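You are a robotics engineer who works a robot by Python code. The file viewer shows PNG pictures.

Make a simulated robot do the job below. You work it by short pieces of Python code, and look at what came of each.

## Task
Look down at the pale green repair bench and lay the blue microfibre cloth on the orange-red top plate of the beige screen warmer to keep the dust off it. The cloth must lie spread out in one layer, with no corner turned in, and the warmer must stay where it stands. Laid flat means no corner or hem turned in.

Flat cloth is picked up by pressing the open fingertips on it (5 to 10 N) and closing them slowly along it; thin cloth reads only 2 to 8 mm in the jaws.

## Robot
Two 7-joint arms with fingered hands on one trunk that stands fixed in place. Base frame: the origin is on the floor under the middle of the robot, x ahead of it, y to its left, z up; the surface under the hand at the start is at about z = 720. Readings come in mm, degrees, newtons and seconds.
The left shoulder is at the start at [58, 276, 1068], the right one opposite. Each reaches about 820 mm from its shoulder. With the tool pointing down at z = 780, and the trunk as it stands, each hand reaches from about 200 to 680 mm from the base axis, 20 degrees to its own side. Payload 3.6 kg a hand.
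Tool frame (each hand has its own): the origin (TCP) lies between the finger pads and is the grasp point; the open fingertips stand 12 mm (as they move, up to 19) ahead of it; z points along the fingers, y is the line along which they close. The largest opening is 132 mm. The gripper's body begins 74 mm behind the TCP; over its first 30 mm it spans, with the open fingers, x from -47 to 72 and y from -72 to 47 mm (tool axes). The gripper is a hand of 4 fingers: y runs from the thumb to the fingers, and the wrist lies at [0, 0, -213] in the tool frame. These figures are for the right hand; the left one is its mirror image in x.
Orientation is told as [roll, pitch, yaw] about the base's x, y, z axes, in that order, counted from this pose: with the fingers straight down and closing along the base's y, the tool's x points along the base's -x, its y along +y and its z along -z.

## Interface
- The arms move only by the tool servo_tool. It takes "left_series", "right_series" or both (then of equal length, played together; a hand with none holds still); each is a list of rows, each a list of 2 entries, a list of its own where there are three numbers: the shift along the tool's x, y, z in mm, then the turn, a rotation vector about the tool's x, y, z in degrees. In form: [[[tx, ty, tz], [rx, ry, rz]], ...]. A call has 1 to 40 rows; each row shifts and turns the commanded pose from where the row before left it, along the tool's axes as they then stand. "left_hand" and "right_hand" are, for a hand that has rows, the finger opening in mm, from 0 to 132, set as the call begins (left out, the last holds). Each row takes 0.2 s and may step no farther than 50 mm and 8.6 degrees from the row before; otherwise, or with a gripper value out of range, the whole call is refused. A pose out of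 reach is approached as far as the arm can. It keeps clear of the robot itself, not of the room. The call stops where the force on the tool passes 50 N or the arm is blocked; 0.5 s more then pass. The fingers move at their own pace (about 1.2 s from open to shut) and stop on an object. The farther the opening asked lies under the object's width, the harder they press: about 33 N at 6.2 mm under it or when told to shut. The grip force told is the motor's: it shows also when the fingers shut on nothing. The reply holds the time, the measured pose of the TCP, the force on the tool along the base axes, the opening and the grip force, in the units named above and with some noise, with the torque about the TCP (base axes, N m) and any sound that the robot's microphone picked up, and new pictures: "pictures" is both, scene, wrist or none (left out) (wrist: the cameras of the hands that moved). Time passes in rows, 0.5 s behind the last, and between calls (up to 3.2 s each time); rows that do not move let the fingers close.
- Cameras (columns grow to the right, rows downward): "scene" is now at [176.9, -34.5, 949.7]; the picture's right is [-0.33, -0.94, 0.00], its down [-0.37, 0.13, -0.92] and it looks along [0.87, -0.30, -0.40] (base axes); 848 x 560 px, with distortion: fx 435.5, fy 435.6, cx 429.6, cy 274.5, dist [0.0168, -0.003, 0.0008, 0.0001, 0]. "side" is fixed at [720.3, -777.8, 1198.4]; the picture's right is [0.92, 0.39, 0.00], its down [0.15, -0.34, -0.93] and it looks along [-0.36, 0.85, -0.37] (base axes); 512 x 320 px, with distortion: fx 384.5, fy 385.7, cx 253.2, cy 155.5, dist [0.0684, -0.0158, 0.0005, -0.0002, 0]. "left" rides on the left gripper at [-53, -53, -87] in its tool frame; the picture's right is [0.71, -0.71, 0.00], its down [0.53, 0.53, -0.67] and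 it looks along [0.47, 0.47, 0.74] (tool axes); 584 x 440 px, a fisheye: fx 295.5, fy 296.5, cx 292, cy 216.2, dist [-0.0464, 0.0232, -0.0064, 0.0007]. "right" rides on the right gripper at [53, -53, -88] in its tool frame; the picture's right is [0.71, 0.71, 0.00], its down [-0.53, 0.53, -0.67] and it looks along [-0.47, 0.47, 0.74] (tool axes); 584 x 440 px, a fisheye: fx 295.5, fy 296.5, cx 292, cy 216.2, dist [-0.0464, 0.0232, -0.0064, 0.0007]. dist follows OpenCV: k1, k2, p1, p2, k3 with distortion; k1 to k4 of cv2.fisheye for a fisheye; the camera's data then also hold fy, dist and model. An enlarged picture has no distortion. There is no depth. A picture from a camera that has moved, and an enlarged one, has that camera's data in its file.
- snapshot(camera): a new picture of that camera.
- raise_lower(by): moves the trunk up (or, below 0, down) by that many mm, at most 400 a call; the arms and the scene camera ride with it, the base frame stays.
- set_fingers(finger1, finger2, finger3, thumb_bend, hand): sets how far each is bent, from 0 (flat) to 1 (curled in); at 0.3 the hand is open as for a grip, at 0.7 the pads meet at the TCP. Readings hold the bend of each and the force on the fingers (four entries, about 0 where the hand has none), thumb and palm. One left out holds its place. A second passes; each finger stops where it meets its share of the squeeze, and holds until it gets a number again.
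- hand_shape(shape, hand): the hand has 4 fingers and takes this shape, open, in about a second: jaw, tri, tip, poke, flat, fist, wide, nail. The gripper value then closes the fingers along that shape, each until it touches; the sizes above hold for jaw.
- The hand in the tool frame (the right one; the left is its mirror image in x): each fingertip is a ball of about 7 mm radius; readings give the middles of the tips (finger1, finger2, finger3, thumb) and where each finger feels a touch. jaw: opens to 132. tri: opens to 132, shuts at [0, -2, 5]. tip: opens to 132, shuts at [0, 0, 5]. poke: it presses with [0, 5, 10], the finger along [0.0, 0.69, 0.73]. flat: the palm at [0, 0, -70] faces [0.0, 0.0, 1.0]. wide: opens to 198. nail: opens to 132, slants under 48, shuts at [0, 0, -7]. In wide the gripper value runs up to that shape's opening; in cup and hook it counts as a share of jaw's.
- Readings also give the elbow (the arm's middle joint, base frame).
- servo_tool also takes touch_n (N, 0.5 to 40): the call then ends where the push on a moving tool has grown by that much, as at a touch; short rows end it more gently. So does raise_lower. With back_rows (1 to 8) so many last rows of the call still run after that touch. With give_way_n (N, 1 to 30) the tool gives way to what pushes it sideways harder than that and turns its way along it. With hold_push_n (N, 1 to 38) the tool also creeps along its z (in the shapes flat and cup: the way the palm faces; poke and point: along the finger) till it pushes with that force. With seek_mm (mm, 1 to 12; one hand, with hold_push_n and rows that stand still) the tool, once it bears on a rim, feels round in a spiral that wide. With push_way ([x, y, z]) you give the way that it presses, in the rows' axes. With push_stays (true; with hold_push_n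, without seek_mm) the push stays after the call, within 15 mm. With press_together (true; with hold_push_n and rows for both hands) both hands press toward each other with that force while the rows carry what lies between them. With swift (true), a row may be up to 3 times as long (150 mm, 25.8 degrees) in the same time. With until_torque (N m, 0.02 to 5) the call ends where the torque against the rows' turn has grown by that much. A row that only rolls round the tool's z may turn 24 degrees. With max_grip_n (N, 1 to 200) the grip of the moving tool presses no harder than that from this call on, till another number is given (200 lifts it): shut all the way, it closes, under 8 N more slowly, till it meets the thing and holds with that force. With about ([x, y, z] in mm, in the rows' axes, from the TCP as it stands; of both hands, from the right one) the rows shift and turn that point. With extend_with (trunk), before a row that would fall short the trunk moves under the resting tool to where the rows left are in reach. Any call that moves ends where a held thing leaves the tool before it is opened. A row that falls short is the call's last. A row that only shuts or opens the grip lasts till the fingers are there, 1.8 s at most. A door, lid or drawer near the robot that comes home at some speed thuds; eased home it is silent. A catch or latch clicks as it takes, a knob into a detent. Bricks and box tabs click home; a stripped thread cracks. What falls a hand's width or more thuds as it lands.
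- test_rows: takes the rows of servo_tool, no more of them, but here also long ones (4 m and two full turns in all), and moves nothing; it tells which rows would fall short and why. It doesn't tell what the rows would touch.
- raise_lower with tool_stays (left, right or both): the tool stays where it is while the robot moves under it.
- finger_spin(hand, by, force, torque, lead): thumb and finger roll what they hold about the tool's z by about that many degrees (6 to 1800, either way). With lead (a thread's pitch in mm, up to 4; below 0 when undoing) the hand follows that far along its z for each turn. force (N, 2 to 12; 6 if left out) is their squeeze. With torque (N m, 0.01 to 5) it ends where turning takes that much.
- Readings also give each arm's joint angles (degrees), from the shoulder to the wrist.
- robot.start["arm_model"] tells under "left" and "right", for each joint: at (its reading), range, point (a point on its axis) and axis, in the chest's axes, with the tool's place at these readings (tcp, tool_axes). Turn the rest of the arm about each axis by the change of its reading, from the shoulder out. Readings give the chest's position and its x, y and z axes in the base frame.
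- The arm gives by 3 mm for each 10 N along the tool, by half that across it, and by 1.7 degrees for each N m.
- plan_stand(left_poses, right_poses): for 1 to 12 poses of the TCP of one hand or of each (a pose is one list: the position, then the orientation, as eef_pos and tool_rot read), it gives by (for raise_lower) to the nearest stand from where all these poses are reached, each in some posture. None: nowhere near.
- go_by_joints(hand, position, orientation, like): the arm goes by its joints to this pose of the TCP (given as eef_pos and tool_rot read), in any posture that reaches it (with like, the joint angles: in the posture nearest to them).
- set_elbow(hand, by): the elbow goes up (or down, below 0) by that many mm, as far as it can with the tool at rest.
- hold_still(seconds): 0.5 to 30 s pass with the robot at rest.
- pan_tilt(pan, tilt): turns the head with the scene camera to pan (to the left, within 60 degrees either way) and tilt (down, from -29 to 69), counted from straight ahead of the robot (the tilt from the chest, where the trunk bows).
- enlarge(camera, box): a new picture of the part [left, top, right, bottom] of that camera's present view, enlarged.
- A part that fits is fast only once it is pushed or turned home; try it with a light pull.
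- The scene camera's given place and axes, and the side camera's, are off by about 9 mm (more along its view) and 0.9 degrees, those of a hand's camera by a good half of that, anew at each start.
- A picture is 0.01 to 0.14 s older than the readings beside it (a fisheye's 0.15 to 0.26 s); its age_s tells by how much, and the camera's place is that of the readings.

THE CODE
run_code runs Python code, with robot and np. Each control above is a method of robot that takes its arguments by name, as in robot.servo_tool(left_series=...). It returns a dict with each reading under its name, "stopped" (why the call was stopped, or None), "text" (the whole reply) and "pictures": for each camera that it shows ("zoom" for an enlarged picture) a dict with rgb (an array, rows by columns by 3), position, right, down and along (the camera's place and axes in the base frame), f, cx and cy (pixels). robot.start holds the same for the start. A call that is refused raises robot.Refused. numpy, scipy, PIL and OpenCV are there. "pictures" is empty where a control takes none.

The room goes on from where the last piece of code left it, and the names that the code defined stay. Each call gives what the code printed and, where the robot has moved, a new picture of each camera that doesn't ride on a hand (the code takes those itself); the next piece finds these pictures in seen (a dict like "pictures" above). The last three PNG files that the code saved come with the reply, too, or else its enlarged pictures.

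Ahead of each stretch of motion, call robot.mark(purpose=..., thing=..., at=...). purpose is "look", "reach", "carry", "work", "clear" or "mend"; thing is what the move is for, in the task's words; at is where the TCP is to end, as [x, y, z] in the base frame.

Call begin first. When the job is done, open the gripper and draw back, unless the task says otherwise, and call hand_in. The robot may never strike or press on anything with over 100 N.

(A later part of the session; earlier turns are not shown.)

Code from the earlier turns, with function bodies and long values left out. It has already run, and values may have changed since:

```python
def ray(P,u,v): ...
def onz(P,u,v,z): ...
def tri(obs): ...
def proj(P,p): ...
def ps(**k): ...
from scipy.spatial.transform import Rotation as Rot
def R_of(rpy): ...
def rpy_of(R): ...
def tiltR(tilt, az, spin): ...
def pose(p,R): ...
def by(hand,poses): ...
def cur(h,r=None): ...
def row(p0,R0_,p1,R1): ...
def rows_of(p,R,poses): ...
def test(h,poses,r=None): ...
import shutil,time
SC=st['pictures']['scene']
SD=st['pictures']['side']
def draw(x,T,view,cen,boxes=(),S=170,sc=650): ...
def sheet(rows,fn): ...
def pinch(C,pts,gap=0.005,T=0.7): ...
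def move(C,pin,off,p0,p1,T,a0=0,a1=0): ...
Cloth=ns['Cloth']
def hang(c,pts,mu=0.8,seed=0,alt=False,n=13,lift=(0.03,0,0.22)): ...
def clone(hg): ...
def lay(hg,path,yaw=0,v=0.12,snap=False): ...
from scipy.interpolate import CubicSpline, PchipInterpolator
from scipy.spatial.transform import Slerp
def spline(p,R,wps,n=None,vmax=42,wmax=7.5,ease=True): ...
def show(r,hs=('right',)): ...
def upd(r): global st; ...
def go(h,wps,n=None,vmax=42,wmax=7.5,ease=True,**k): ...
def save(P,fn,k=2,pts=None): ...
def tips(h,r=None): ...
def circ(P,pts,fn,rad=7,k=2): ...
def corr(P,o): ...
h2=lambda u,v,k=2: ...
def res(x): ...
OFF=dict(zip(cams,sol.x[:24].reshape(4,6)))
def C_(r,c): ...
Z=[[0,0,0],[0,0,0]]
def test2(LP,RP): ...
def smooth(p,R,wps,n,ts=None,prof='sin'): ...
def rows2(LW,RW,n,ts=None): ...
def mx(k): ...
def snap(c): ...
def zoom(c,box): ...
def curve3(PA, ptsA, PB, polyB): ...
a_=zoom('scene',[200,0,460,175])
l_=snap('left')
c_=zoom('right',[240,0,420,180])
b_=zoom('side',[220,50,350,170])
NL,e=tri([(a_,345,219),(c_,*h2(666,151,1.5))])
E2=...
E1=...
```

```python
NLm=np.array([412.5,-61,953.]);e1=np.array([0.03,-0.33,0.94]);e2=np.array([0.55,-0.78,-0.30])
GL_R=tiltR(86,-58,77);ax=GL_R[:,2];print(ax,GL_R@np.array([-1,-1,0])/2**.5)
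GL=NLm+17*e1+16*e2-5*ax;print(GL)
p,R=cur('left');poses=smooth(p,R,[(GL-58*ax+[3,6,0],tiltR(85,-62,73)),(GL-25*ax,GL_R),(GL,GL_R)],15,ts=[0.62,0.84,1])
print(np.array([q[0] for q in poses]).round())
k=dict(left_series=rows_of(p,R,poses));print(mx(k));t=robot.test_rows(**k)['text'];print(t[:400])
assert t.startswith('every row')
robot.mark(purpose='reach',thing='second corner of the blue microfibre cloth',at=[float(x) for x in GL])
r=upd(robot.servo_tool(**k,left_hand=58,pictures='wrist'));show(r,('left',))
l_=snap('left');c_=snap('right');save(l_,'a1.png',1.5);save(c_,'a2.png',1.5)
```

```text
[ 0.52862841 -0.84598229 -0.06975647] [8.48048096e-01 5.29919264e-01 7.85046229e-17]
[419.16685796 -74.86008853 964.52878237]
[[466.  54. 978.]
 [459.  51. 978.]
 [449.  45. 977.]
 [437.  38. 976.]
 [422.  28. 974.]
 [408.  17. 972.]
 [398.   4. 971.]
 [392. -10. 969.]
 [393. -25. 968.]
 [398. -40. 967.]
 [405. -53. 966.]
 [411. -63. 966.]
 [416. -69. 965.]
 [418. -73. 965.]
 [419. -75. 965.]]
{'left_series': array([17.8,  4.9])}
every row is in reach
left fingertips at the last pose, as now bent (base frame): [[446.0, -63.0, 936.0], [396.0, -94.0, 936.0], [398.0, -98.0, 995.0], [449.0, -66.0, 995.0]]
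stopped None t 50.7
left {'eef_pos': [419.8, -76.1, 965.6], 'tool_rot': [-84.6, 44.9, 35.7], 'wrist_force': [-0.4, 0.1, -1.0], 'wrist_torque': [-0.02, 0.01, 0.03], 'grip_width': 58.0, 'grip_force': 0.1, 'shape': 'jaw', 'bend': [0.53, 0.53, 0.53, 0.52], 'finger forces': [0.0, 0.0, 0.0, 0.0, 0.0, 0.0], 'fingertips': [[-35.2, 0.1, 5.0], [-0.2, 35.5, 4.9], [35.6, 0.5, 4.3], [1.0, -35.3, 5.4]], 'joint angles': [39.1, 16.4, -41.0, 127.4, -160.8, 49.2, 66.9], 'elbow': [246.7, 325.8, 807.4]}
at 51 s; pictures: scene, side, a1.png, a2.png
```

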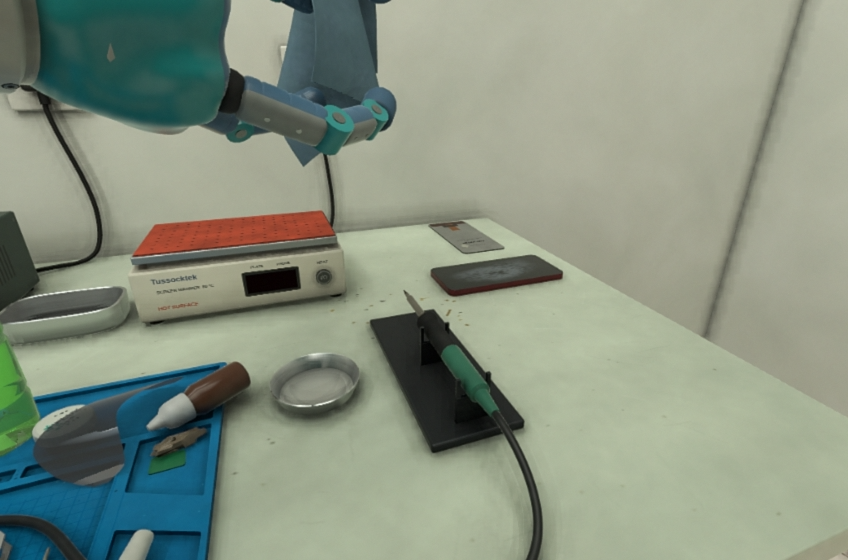

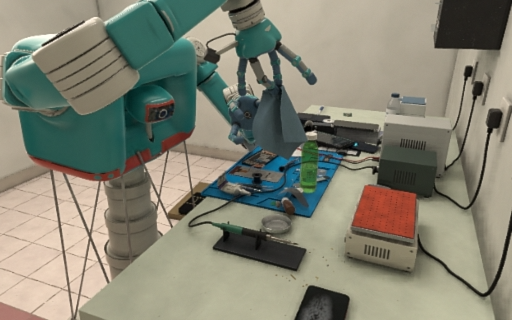

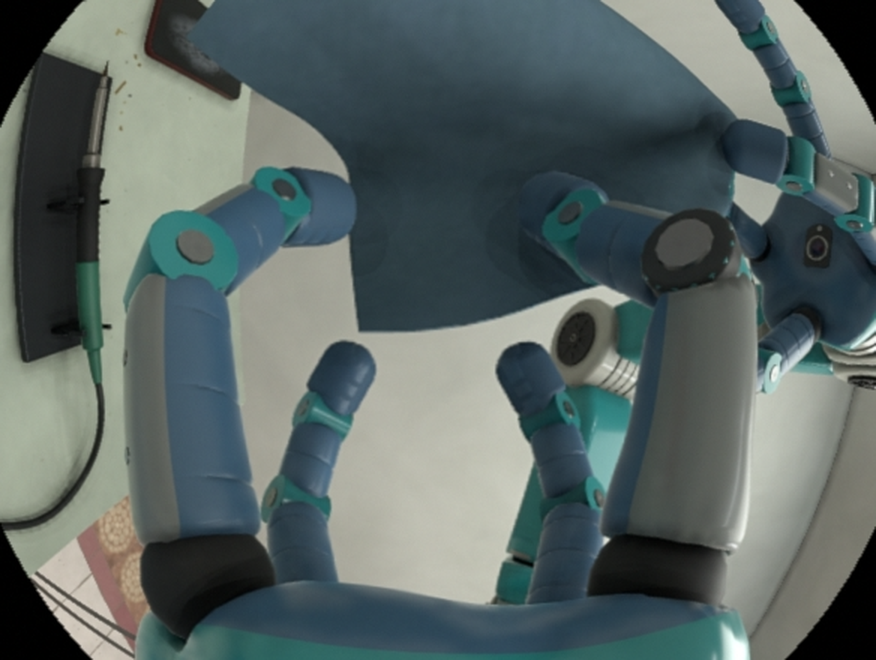

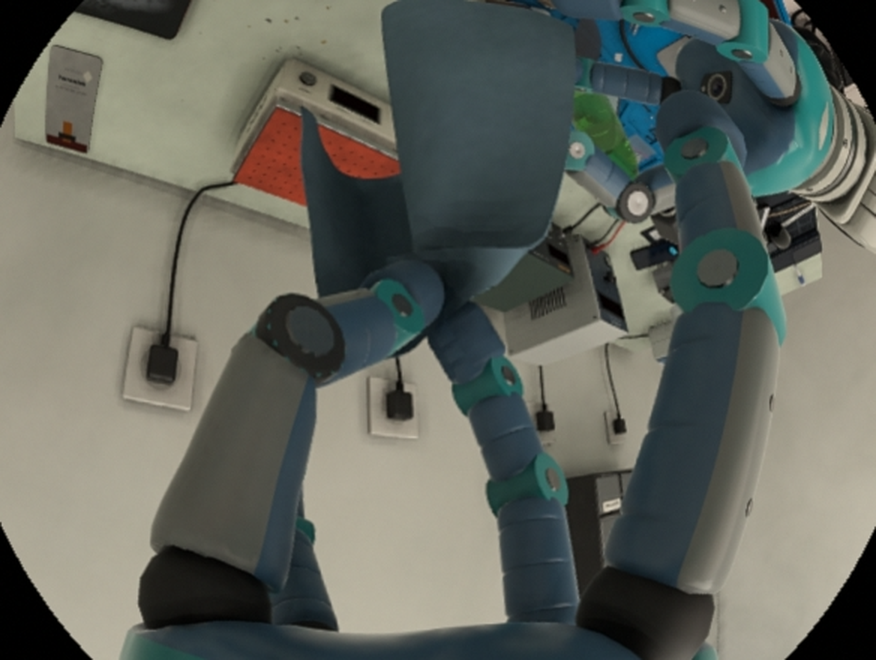

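```python
p,R=cur('left');print((proj(l_,p+5*R[:,2])+.5)*1.5)
robot.mark(purpose='reach',thing='second corner of the blue microfibre cloth',at=[float(x) for x in p])
r=upd(robot.servo_tool(left_series=[Z],left_hand=0,max_grip_n=9));show(r,('left',))
l_=zoom('left',[180,60,420,280]);c_=snap('right');a_=zoom('scene',[200,0,460,175]);save(a_,'a0.png',1);save(l_,'a1.png',1.3);save(c_,'a2.png',1.5)
```

```text
[[428.10164995 304.80729478]]
stopped None t 53.3
left {'eef_pos': [419.6, -76.0, 965.5], 'tool_rot': [-84.6, 44.9, 35.7], 'wrist_force': [0.2, -0.9, 0.7], 'mean force': [-0.14, 0.01, -0.03], 'wrist_torque': [0.01, -0.07, 0.02], 'grip_width': 0.0, 'grip_force': 0.0, 'shape': 'jaw', 'bend': [0.67, 0.67, 0.67, 0.7], 'finger forces': [0.0, 0.0, 0.0, 0.1, 0.1, 0.0], 'fingertips': [[-8.9, 0.7, 6.5], [0.1, 8.8, 6.7], [10.1, 0.5, 7.2], [0.0, -8.3, 7.5]], 'joint angles': [39.1, 16.4, -41.0, 127.4, -160.8, 49.2, 66.9], 'elbow': [246.7, 325.8, 807.4]}
at 54 s; pictures: scene, side, a0.png, a1.png, a2.png
```

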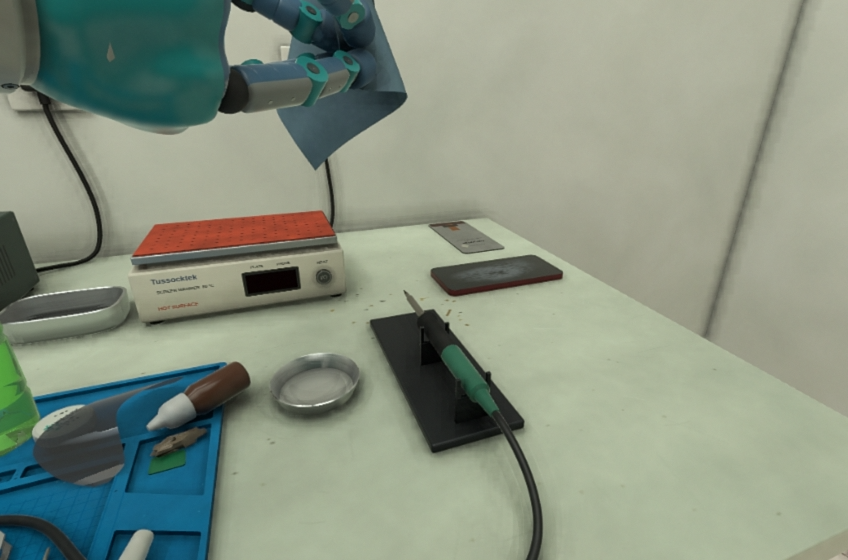

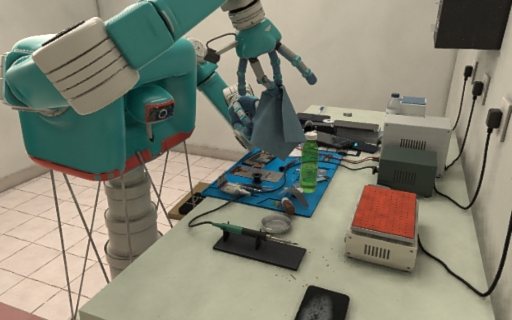

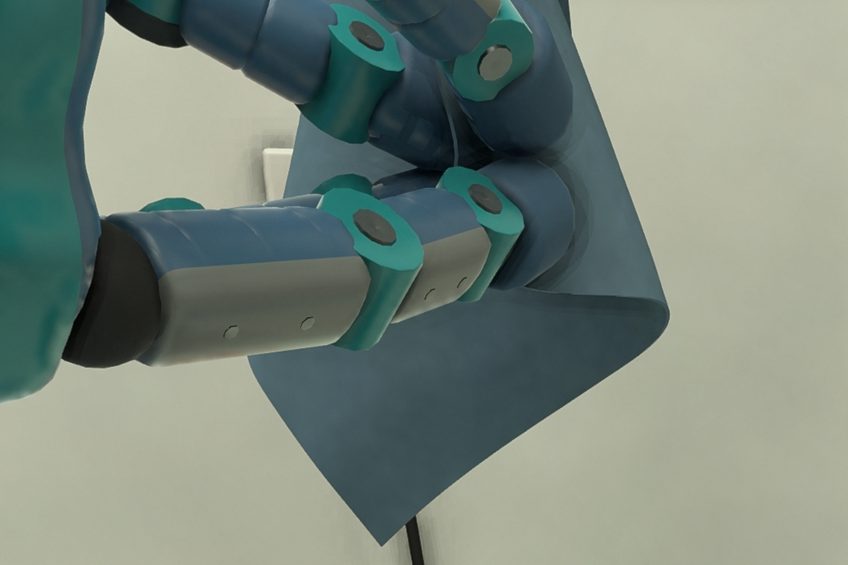

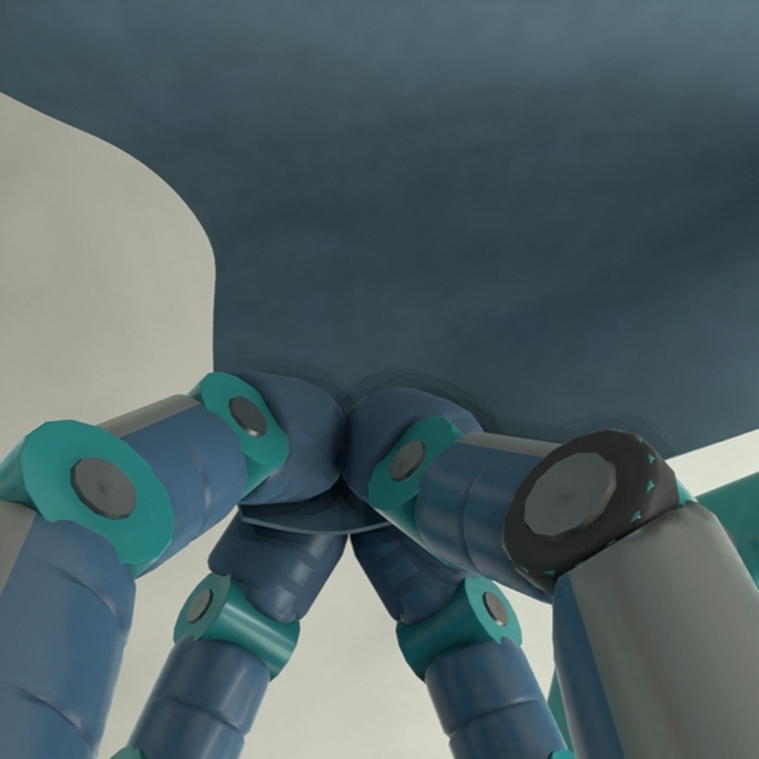

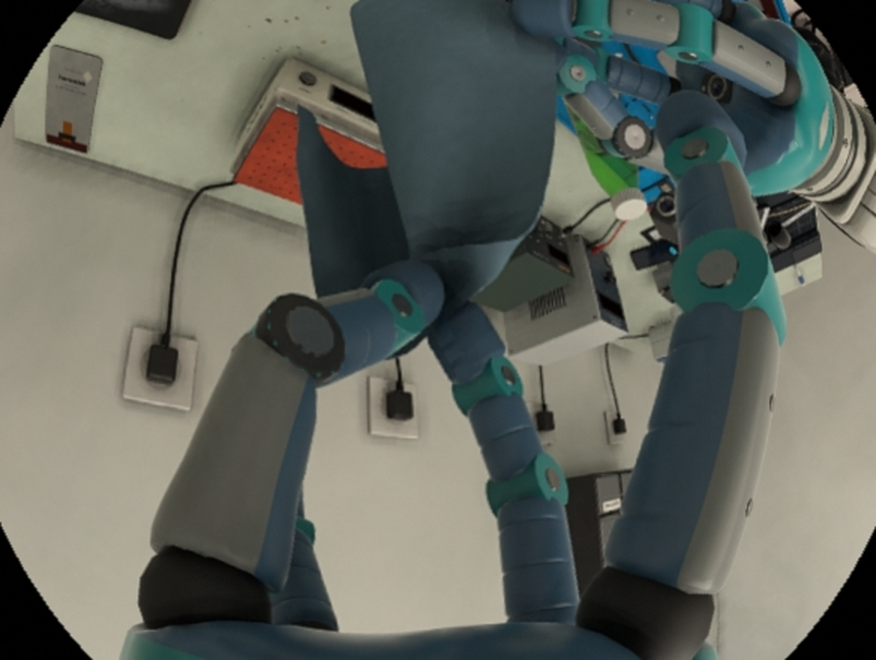

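```python
def finger(rt):
    rs=[8,22,42,76,94]
    pip=(np.interp(rt,rs,[41,46,52,58,66]),np.interp(rt,rs,[-32,-33,-36,-40,-48]))
    dip=(np.interp(rt,rs,[24,36,50,70,85]),np.interp(rt,rs,[-7,-8,-11,-13,-23]))
    k=np.array([(35,-74),pip,dip,(rt,np.interp(rt,rs,[6,5,5,4,-7]))]);s=np.linspace(0,3,16)
    return np.stack([np.interp(s,range(4),k[:,i]) for i in (0,1)],1)
def handpts(h,p,R,rt):
    m=1 if h=='right' else -1;S=[]
    for (dx,dy),q in zip([(m,0),(0,1),(-m,0),(0,-1)],rt):
        f=finger(q);S+=[(dx*a,dy*a,z,9) for a,z in f]
    S+=[(24*np.cos(a),24*np.sin(a),-95,24) for a in np.arange(8)*np.pi/4]+[(0,0,z,36) for z in (-120,-145,-170)]+[(0,0,-213,50),(58*m,-58,-95,22)]
    S=np.array(S);return np.c_[p+S[:,:3]@R.T,S[:,3]]
def gap(A,B): return (np.linalg.norm(A[:,None,:3]-B[None,:,:3],axis=2)-A[:,None,3]-B[None,:,3]).min()
def axis(t,az): t,az=np.radians([t,az]);return np.array([np.sin(t)*np.cos(az),np.sin(t)*np.sin(az),-np.cos(t)])
def frame(h,t,az,roll=0):
    z=axis(t,az);n=np.cross(z,[0,1,0]);n/=np.linalg.norm(n);n=Rot.from_rotvec(z*np.radians(roll)).apply(n)
    if h=='right': return np.array([np.cross(n,z),n,z]).T
    b=np.cross(z,n)   # tool (-1,-1,0) -> n ; (1,-1,0) -> b
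    return np.array([(b-n)/2**.5,(-b-n)/2**.5,z]).T
print(np.linalg.det(frame('left',58,-32)),frame('left',58,-32)@[-.707,-.707,0],frame('right',58,35,-15).round(2))
KL,KR=7.,5.7
def holds():
    pl,Rl=cur('left');pr,Rr=cur('right');return pl+KL*Rl[:,2],Rl,pr+KR*Rr[:,2],Rr
def plan2(keys,n,ts=None):
    # keys: (left hold point, left R, right hold point, right R)
    K=[holds()]+[(np.array(a,float),b,np.array(c,float),d) for a,b,c,d in keys]
    s=np.linspace(0,1,len(K)) if ts is None else np.r_[0,ts]
    t=np.clip(0.5-0.5*np.cos(np.pi*np.arange(1,n+1)/n),0,1)
    def itp(A):
        A=np.array(A);return PchipInterpolator(s,A)(t)
    mid=itp([(k[0]+k[2])/2 for k in K]);D=np.array([k[0]-k[2] for k in K]);L=np.linalg.norm(D,axis=1)
    d=itp(D/L[:,None]);d=d/np.linalg.norm(d,axis=1)[:,None]*itp(L)[:,None]
    RL=Slerp(s,Rot.from_matrix([k[1] for k in K]))(t).as_matrix();RR=Slerp(s,Rot.from_matrix([k[3] for k in K]))(t).as_matrix()
    LP=[(m+e/2-KL*R[:,2],R) for m,e,R in zip(mid,d,RL)];RP=[(m-e/2-KR*R[:,2],R) for m,e,R in zip(mid,d,RR)]
    print('hand gap',[int(gap(handpts('left',*a,[9]*4),handpts('right',*b,[76,7,76,7]))) for a,b in zip(LP,RP)])
    print('hold dist',np.linalg.norm(d,axis=1).round())
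    k=dict(left_series=rows_of(*cur('left'),LP),right_series=rows_of(*cur('right'),RP));print(mx(k))
    return k,LP,RP
print([x.round(1) for x in holds()[::2]])
key1=((505,5,1005),Slerp([0,1],Rot.from_matrix([cur('left')[1],frame('left',55,-34)]))(0.55).as_matrix(),(535,-70,1040),Slerp([0,1],Rot.from_matrix([cur('right')[1],frame('right',50,36,15)]))(0.5).as_matrix())
key2=((690,51,975),frame('left',55,-34),(690,-45,960),frame('right',50,36,15))
for ro in (-15,0,15): print(ro,frame('right',50,36,ro)[:,0].round(2))
k,LP,RP=plan2([key1,key2],22,ts=[0.48,1]);print(robot.test_rows(**k)['text'][:300])
```

```text
0.9999999999999999 [ 5.93104418e-01 -2.56130297e-17  8.04937978e-01] [[-0.53  0.49  0.69]
 [ 0.84  0.23  0.49]
 [ 0.08  0.84 -0.53]]
[array([423.3, -81.9, 965. ]), array([ 472.5,  -87.7, 1052.3])]
-15 [-0.49  0.86  0.13]
0 [-0.31  0.89  0.32]
15 [-0.12  0.86  0.49]
hand gap [26, 26, 26, 26, 25, 23, 21, 19, 17, 15, 15, 14, 10, 7, 6, 4, 4, 4, 4, 4, 4, 4]
hold dist [100.  99.  98.  97.  95.  93.  92.  90.  89.  88.  88.  88.  89.  90.
  91.  92.  93.  94.  95.  96.  97.  97.]
{'left_series': array([23.6,  5.6]), 'right_series': array([21.8,  6.5])}
every row is in reach
left fingertips at the last pose, as now bent (base frame): [[694.0, 55.0, 976.0], [690.0, 57.0, 967.0], [685.0, 46.0, 970.0], [690.0, 51.0, 977.0]]
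right fingertips at the last pose, as now bent (base frame): [[680.0, 20.0, 998.0], [696.0, -46.0, 964.0], [698.0, -111.0, 923.0]
at 57 s; pictures: scene, side
```

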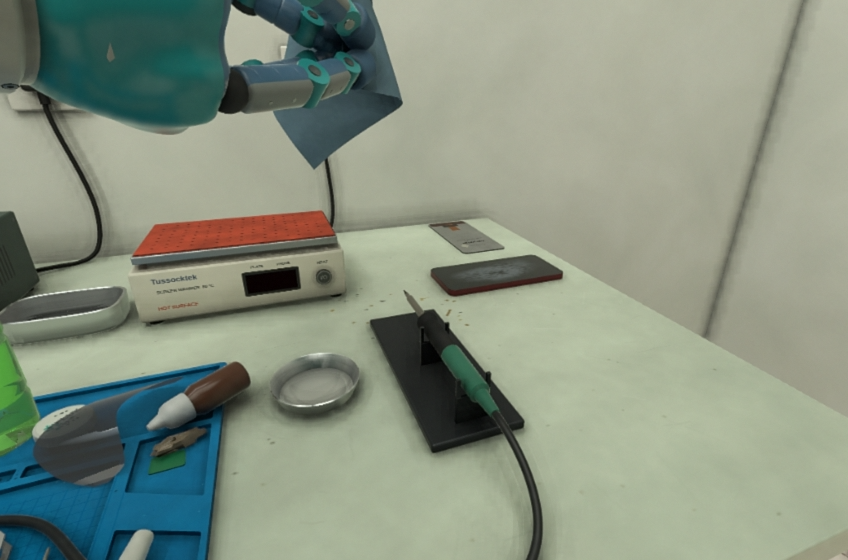

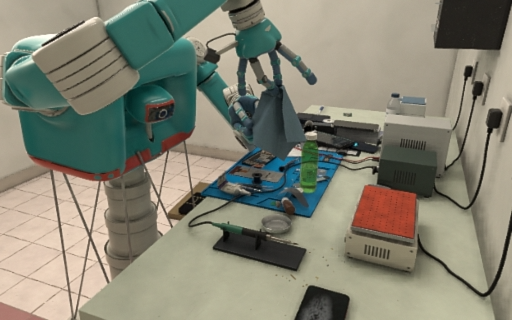

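```python
def g2(hl,RL,hr,RR,op=0):
    return gap(handpts('left',np.array(hl)-KL*RL[:,2],RL,[9+op]*4),handpts('right',np.array(hr)-KR*RR[:,2],RR,[94 if op else 76,7+op,94 if op else 76,7+op]))
for tl,al in ((55,-34),(50,-45),(55,-50)):
    for tr,ar in ((50,36),(55,45)):
        print('curtain',tl,al,tr,ar,[(ro,int(g2((690,51,975),frame('left',tl,al),(690,-45,960),frame('right',tr,ar,ro)))) for ro in (-45,-30,-15,0)])
for tl,al in ((40,-34),(45,-45),(55,-45)):
    for tr,ar in ((22,28),(30,45)):
        print('release',tl,al,tr,ar,[(ro,int(g2((636,51,812),frame('left',tl,al),(650,-45,812),frame('right',tr,ar,ro))),int(g2((636,51,812),frame('left',tl,al),(650,-45,812),frame('right',tr,ar,ro),10))) for ro in (-45,-30,-15,0)])
```

```text
curtain 55 -34 50 36 [(-45, 39), (-30, 20), (-15, 5), (0, 4)]
curtain 55 -34 55 45 [(-45, 41), (-30, 23), (-15, 10), (0, 12)]
curtain 50 -45 50 36 [(-45, 45), (-30, 26), (-15, 9), (0, 4)]
curtain 50 -45 55 45 [(-45, 48), (-30, 30), (-15, 15), (0, 12)]
curtain 55 -50 50 36 [(-45, 46), (-30, 27), (-15, 11), (0, 7)]
curtain 55 -50 55 45 [(-45, 49), (-30, 31), (-15, 17), (0, 15)]
release 40 -34 22 28 [(-45, 19, 6), (-30, 3, -14), (-15, 0, 0), (0, -3, -13)]
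release 40 -34 30 45 [(-45, 19, 9), (-30, 5, -8), (-15, 5, 7), (0, -3, -11)]
release 45 -45 22 28 [(-45, 22, 11), (-30, 6, -11), (-15, 1, 0), (0, -1, -13)]
release 45 -45 30 45 [(-45, 24, 15), (-30, 9, -2), (-15, 7, 7), (0, 0, -12)]
release 55 -45 22 28 [(-45, 22, 10), (-30, 7, -7), (-15, 2, 2), (0, 0, -14)]
release 55 -45 30 45 [(-45, 24, 16), (-30, 11, 3), (-15, 7, 5), (0, 2, -13)]
at 57 s; pictures: none, as the robot has not moved
```

```python
RL2,RR2=frame('left',55,-42),frame('right',50,38,-38)
def mixR(A,B,t): return Slerp([0,1],Rot.from_matrix([A,B]))(t).as_matrix()
key1=((505,5,1005),mixR(cur('left')[1],RL2,.55),(538,-74,1038),mixR(cur('right')[1],RR2,.5))
key2=((690,51,972),RL2,(690,-45,957),RR2)
k,LP,RP=plan2([key1,key2],24,ts=[0.48,1]);t=robot.test_rows(**k)['text'];print(t[:100])
print('left wrist',np.array([p-213*R[:,2] for p,R in LP[::3]]).round())
assert t.startswith('every row')
robot.mark(purpose='carry',thing='blue microfibre cloth',at=[float(x) for x in RP[-1][0]])
r=upd(robot.servo_tool(**k,pictures='wrist'));show(r,('left','right'))
save(r['pictures']['right'],'r2.png',1.5);save(r['pictures']['left'],'l2.png',1.5)
```

```text
hand gap [26, 26, 26, 26, 26, 25, 25, 25, 25, 25, 24, 24, 24, 24, 25, 26, 28, 29, 30, 31, 32, 33, 33, 34]
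hold dist [100. 100.  99.  98.  97.  96.  95.  94.  93.  92.  92.  92.  92.  92.
  92.  93.  94.  94.  95.  96.  96.  97.  97.  97.]
{'left_series': array([21.7,  4.9]), 'right_series': array([19.7,  2.8])}
every row is in reach
left fingertips at the last pose, as now bent (base frame): [[694.0, 55.0, 972
left wrist [[ 308.  105.  981.]
 [ 314.  120.  998.]
 [ 332.  145. 1031.]
 [ 365.  165. 1071.]
 [ 406.  173. 1101.]
 [ 461.  176. 1109.]
 [ 514.  175. 1105.]
 [ 549.  172. 1100.]]
stopped None t 64.5
left {'eef_pos': [684.8, 57.2, 975.3], 'tool_rot': [-53.8, -14.2, 38.3], 'wrist_force': [-0.7, 1.1, 0.8], 'wrist_torque': [-0.04, 0.02, 0.02], 'grip_width': 0.0, 'grip_force': 8.5, 'shape': 'jaw', 'bend': [0.68, 0.65, 0.66, 0.7], 'finger forces': [0.0, 0.0, 0.1, 0.0, 0.1, 0.1], 'fingertips': [[-5.0, 0.4, 7.9], [0.6, 9.0, 9.0], [8.8, -0.4, 9.4], [0.1, -1.1, 5.6]], 'joint angles': [79.9, 37.5, -50.4, 76.3, -111.8, 51.6, -5.7], 'elbow': [354.3, 367.9, 1028.6]}
right {'eef_pos': [686.2, -48.5, 960.8], 'tool_rot': [49.3, -8.6, -44.5], 'wrist_force': [0.4, -0.5, -0.7], 'wrist_torque': [-0.04, 0.0, 0.01], 'grip_width': 0.0, 'grip_force': 12.0, 'shape': 'tip', 'bend': [0.27, 0.69, 0.27, 0.7], 'finger forces': [0.0, 0.0, 0.0, 0.0, 0.1, 0.0], 'fingertips': [[76.1, 0.3, 3.8], [-0.3, 7.1, 6.2], [-75.8, 0.1, 4.0], [-0.6, -5.6, 5.2]], 'joint angles': [82.8, 34.6, -53.6, 72.9, 66.5, -55.4, 5.0], 'elbow': [363.2, -350.0, 1036.1]}
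at 65 s; pictures: scene, side, r2.png, l2.png
```

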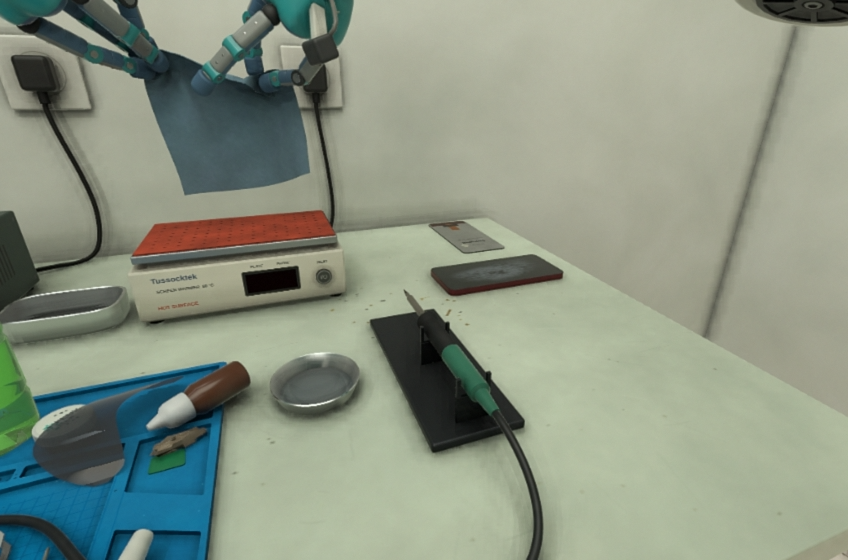

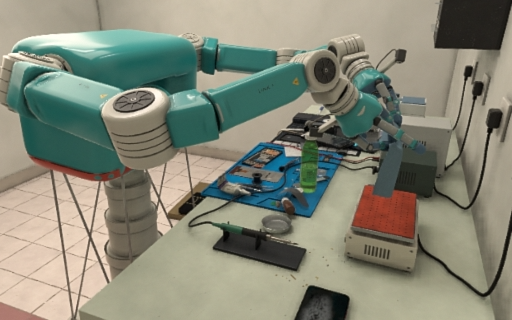

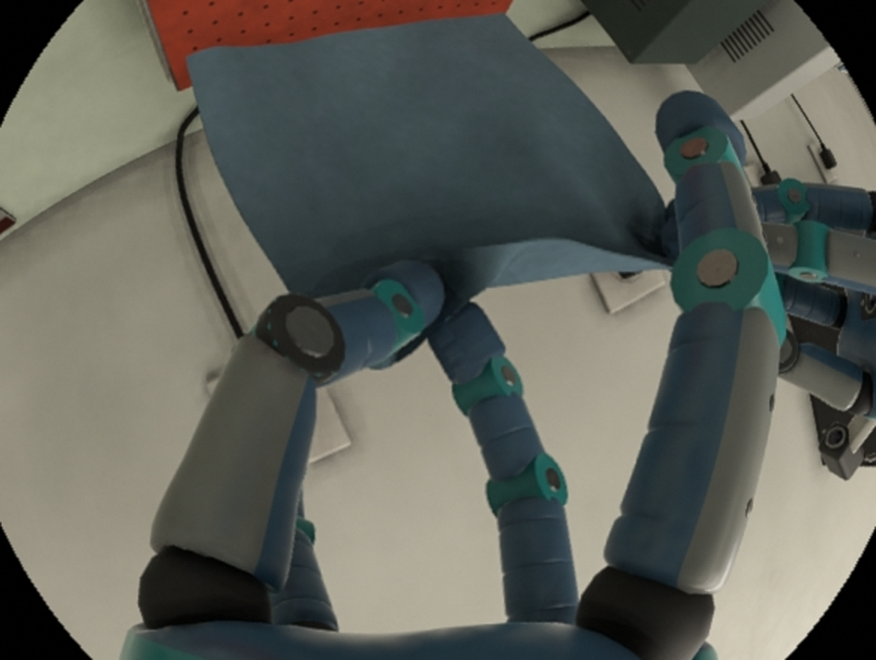

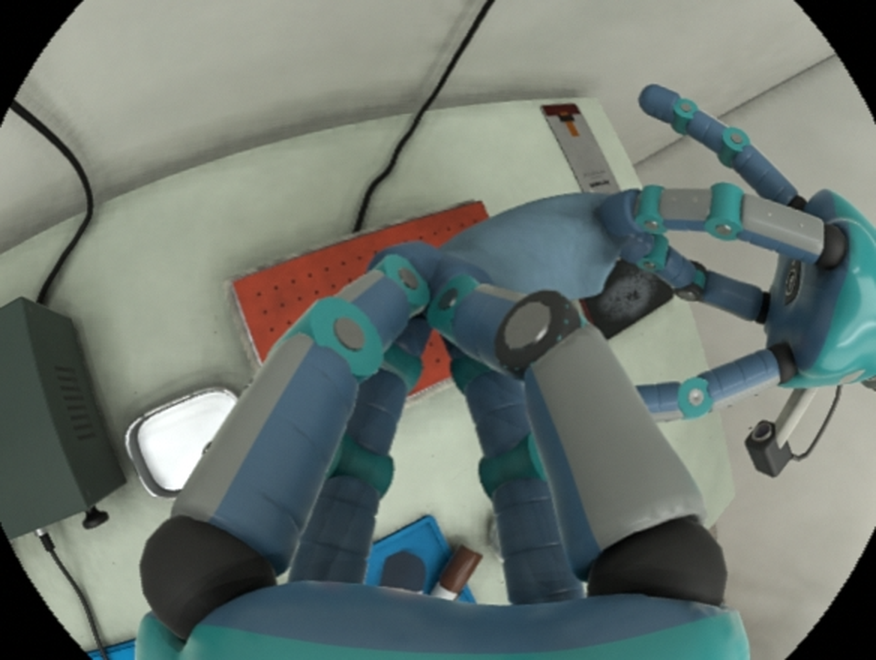

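```python
a_=zoom('scene',[100,20,370,280]);b_=zoom('side',[330,100,450,230]);c_=snap('right');a2_=zoom('scene',[190,40,330,130])
save(a_,'a0.png',1.3);save(b_,'a1.png',2);save(a2_,'a2.png',1)
```

```text
at 68 s; pictures: a0.png, a1.png, a2.png
```

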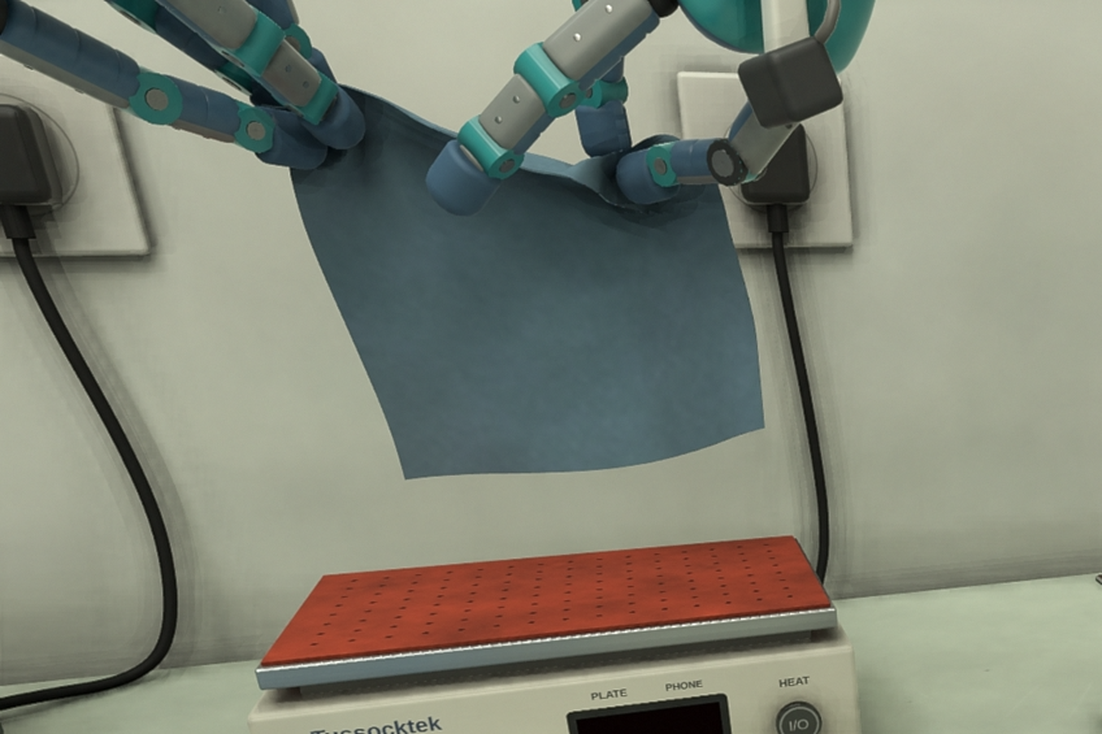

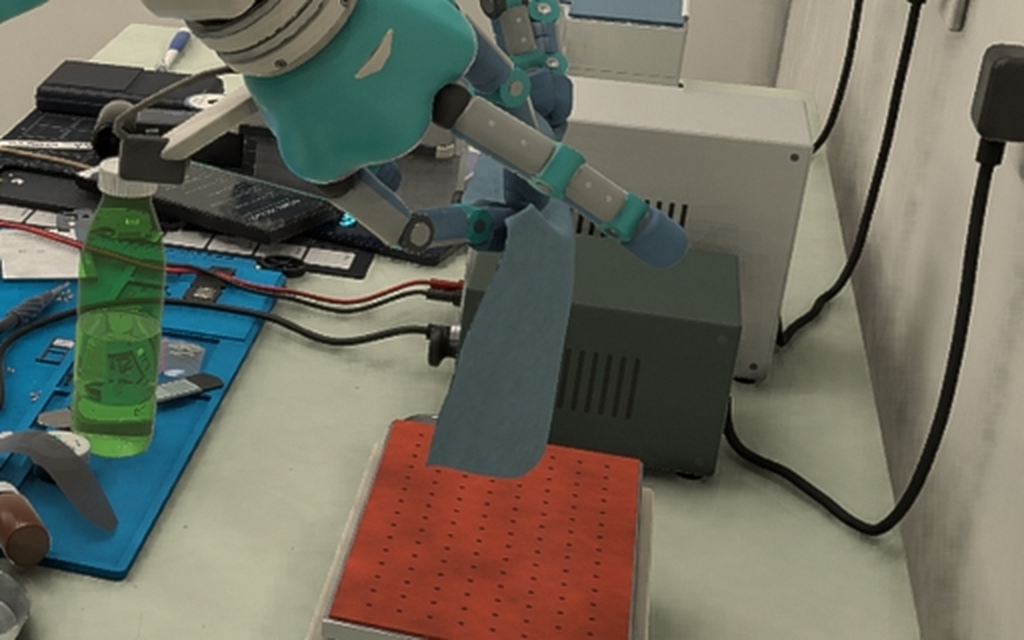

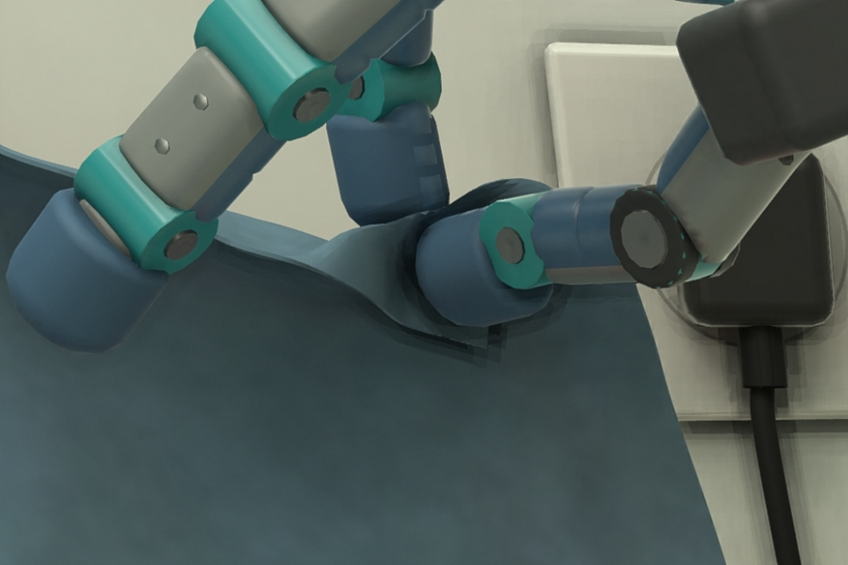

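```python
save(c_,'a2.png',1.5)
print('FR',tri([(a_,*h2(764,428,1.3)),(b_,*h2(428,464))]),tri([(a_,*h2(764,428,1.3)),(c_,*h2(187,56,1.5))]))
print('FL',tri([(a_,*h2(405,479,1.3)),(c_,*h2(505,14,1.5))]))
print('holds',[x.round(1) for x in holds()[::2]])
# own model: two pinned corners
PC=np.array([698.,-4,793.])
def curtain(c,mu,n=17):
    C=Cloth(c=c,mu=mu,n=n,L=0.146,selfc=False);h=C.h
    pl=[C.near(-0.059,0.055),C.near(-0.050,0.055)];pr=[C.near(-0.046,-0.046),C.near(-0.037,-0.037)]
    pin=np.array(pl+pr);offs=C.x[pin]-C.x[[pl[0]]*2+[pr[0]]*2];offs[:,2]=0
    return C,pin,offs
def drape(c,mu,path,v=0.08):
    C,pin,offs=curtain(c,mu);ims=[]
    def P(w):
        Ry=Rot.from_euler('y',w[6],degrees=True);a=(np.array(w[:3])-PC)/1000;b=(np.array(w[3:6])-PC)/1000
        return np.array([a,a,b,b])+Ry.apply(offs)
    w=np.array(path[0],float);C.x=Rot.from_euler('y',85,degrees=True).apply(C.x-C.x[pin[0]])+P(w)[0]
    C.floor=-0.3;x0=C.x[pin].copy();C.run(0.4,pin,lambda t:x0+(P(w)-x0)*t);C.run(0.8,pin,lambda t:P(w))
    C.floor=-0.073;C.boxes=[(np.array([0,0,-0.036]),np.array([0.0565,0.099,0.036]),0.006)]
    for w1 in path[1:]:
        w1=np.array(w1,float);C.run(max(.2,np.linalg.norm(w1[:3]-w[:3])/1000/v),pin,lambda t:P(w+(w1-w)*t));w=w1
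        ims.append(draw(C.x,C.T,'side',np.array([0,0,.04]),C.boxes))
    ims.append(draw(C.x,C.T,'top',np.zeros(3),C.boxes));C.run(0.7);ims+=[draw(C.x,C.T,v_,np.zeros(3),C.boxes) for v_ in('top','side')]
    return C,ims
path=[(690,53,971,690,-45,957,50),(755,53,945,755,-45,931,50),(755,53,895,755,-45,881,50),(705,52,868,714,-45,856,45),(665,52,835,678,-45,828,40),(636,52,810,650,-45,808,40)]
t0=time.time();rows=[drape(c,mu,path)[1] for c,mu in((0.014,0.4),(0.02,0.4),(0.014,0.9),(0.02,0.9))];sheet(rows,'sim.png');print(time.time()-t0)
```

```text
FR (array([671.6, -84.4, 859.2]), [0.2, 0.2]) (array([679.6, -84.6, 857.6]), [0.6, 0.6])
FL (array([707.4,  48.5, 841.5]), [0.6, 0.6])
holds [array([689.1,  53.4, 971.3]), array([689.6, -45.8, 957.1])]
14.524396419525146
at 68 s; pictures: a2.png, sim.png
```

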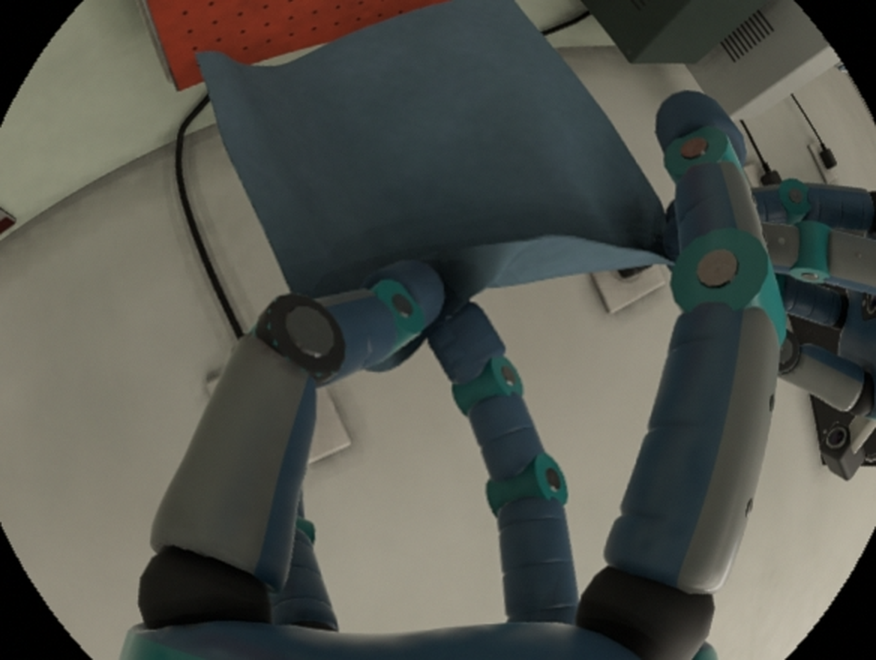

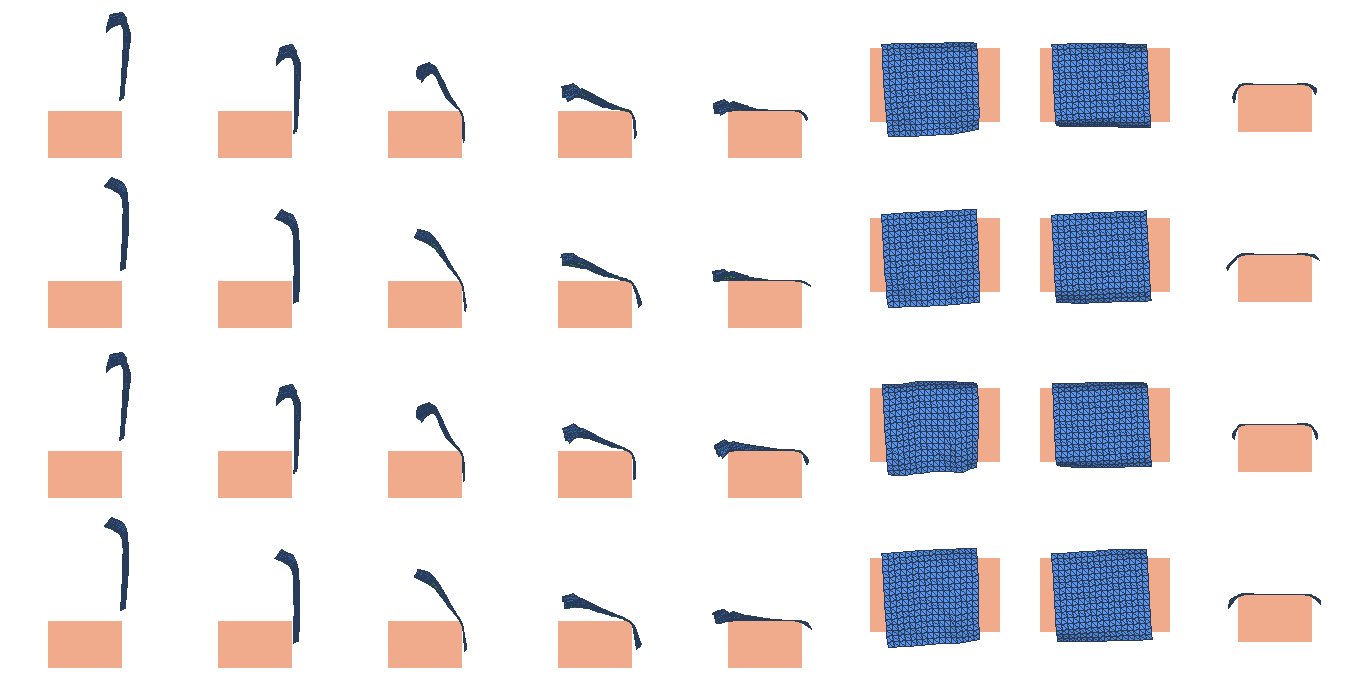

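```python
PLUG=tri([(corr(SC,OFF['scene']),314,79),(corr(SD,OFF['side']),493,118)]);print('plug',PLUG,'cord',onz(corr(SD,OFF['side']),490,135,925).round())
def boxd(S,lo,hi): return (np.linalg.norm(np.maximum(np.maximum(lo-S[:,:3],S[:,:3]-hi),0),axis=1)-S[:,3]).min()
def clear(LP,RP,op=0):
    for n,lo,hi in [('warmer',(640,-104,720),(757,97,794)),('body',(632,-108,720),(764,101,778)),('plug',PLUG[0]-[18,22,250],PLUG[0]+[30,22,22]),('bottle',(463,132,720),(513,182,886))]:
        lo,hi=np.array(lo),np.array(hi)
        print(n,'L',[int(boxd(handpts('left',*a,[9+op]*4),lo,hi)) for a in LP[::2]+LP[-1:]],'R',[int(boxd(handpts('right',*b,[94 if op else 76,7+op]*2),lo,hi)) for b in RP[::2]+RP[-1:]])
kA=((776,53,941),frame('left',60,-40),(780,-46,921),frame('right',60,37,-36))
k,LP,RP=plan2([kA],12);clear(LP,RP);print(robot.test_rows(**k)['text'][:200])
kB=((776,53,896),frame('left',60,-40),(780,-46,874),frame('right',59,37,-36))
kC=((738,53,889),frame('left',54,-42),(745,-47,868),frame('right',51,37,-37))
kD=((694,52,870),frame('left',47,-43),(707,-48,854),frame('right',42,37,-39))
kE=((659,52,843),frame('left',41,-44),(678,-48,833),frame('right',33,36,-42))
kF=((636,51,815),frame('left',37,-45),(657,-49,813),frame('right',25,35,-45))
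k,LP,RP=plan2([kA,kB,kC,kD,kE,kF],30);clear(LP,RP);print(robot.test_rows(**k)['text'][:200]);print(kF[3].round(2))
```

```text
plug (array([ 832.5, -107.4,  994.2]), [37.5, 37.5]) cord [881. 173. 925.]
hand gap [35, 36, 36, 36, 37, 37, 38, 38, 39, 39, 39, 39]
hold dist [100. 100. 100. 100. 101. 101. 101. 101. 101. 101. 101. 101.]
{'left_series': array([11.9,  0.8]), 'right_series': array([12.6,  1.4])}
warmer L [156, 152, 145, 136, 129, 124, 124] R [143, 137, 128, 116, 102, 94, 93]
body L [172, 168, 161, 152, 145, 140, 140] R [159, 153, 144, 132, 118, 110, 109]
plug L [172, 165, 153, 142, 134, 130, 130] R [61, 50, 30, 7, -9, -9, -9]
bottle L [137, 140, 147, 152, 151, 152, 152] R [177, 183, 196, 213, 229, 238, 239]
every row is in reach
left fingertips at the last pose, as now bent (base frame): [[781.0, 55.0, 943.0], [777.0, 56.0, 933.0], [771.0, 46.0, 938.0], [776.0, 52.0, 944.0]]
right fingertips at the last 
hand gap [35, 36, 36, 36, 37, 38, 38, 39, 39, 40, 40, 40, 39, 39, 37, 36, 34, 32, 31, 29, 28, 27, 27, 26, 26, 25, 25, 25, 25, 25]
hold dist [100. 100. 100. 100. 101. 101. 101. 101. 101. 101. 101. 102. 102. 102.
 102. 102. 102. 102. 102. 102. 102. 102. 102. 102. 102. 102. 102. 102.
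 102. 102.]
{'left_series': array([17.7,  2.5]), 'right_series': array([18.6,  2.9])}
warmer L [156, 153, 145, 133, 113, 85, 77, 75, 66, 54, 40, 28, 18, 12, 9, 9] R [143, 138, 127, 108, 82, 54, 53, 54, 48, 39, 29, 21, 14, 9, 7, 6]
body L [172, 169, 161, 149, 129, 101, 93, 91, 82, 70, 56, 44, 34, 27, 23, 23] R [159, 154, 143, 124, 98, 70, 69, 70, 64, 55, 44, 37, 30, 25, 23, 22]
plug L [172, 161, 144, 131, 130, 130, 132, 144, 157, 172, 184, 193, 199, 203, 204, 204] R [61, 43, 12, -9, -9, -9, -9, 9, 33, 53, 68, 79, 87, 91, 93, 94]
bottle L [137, 145, 160, 159, 143, 121, 118, 111, 103, 86, 69, 57, 50, 45, 43, 42] R [177, 188, 210, 234, 239, 239, 232, 209, 190, 174, 163, 156, 151, 148, 147, 147]
every row is in reach
left fingertips at the last pose, as now bent (base frame): [[641.0, 53.0, 815.0], [633.0, 55.0, 808.0], [631.0, 44.0, 813.0], [637.0, 50.0, 818.0]]
right fingertips at the last 
[[-0.72  0.6   0.35]
 [ 0.69  0.69  0.24]
 [-0.09  0.41 -0.91]]
at 72 s; pictures: scene, side
```

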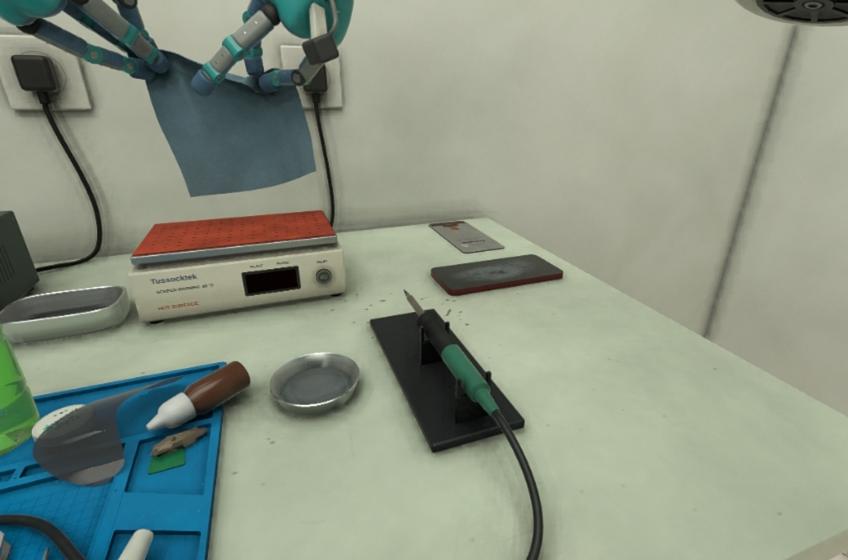

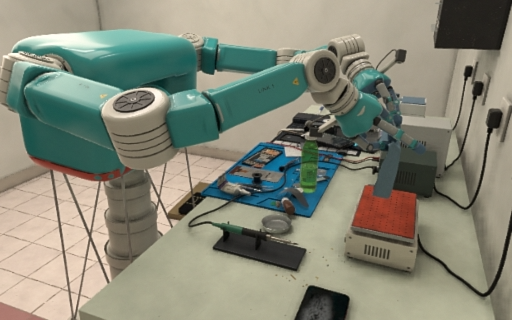

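```python
SCc=corr(SC,OFF['scene']);print('other plug',tri([(SCc,34,76),(corr(SD,OFF['side']),493,118)]))
l_=snap('left');save(l_,'l2.png',1.5)
print('cord');cord=curve3(SCc,[(324,150),(328,180),(331,205)],l_,[h2(*x,1.5) for x in [(492,0),(465,50),(435,92),(412,128),(392,163),(370,190),(358,228)]])
o,d=ray(SCc,314,79);print(o+d*(875-o[0])/d[0])
```

```text
other plug (array([884.3, 206.9, 955.7]), [1.0, 1.0])
cord
(array([ 888.3, -128.2,  857.4]), [0.3, 0.3])
(array([ 887.4, -130.4,  811. ]), [0.2, 0.2])
(array([ 888.8, -131.6,  769.3]), [0.3, 0.3])
[ 875.         -121.50569243  958.43687747]
at 75 s; pictures: l2.png
```

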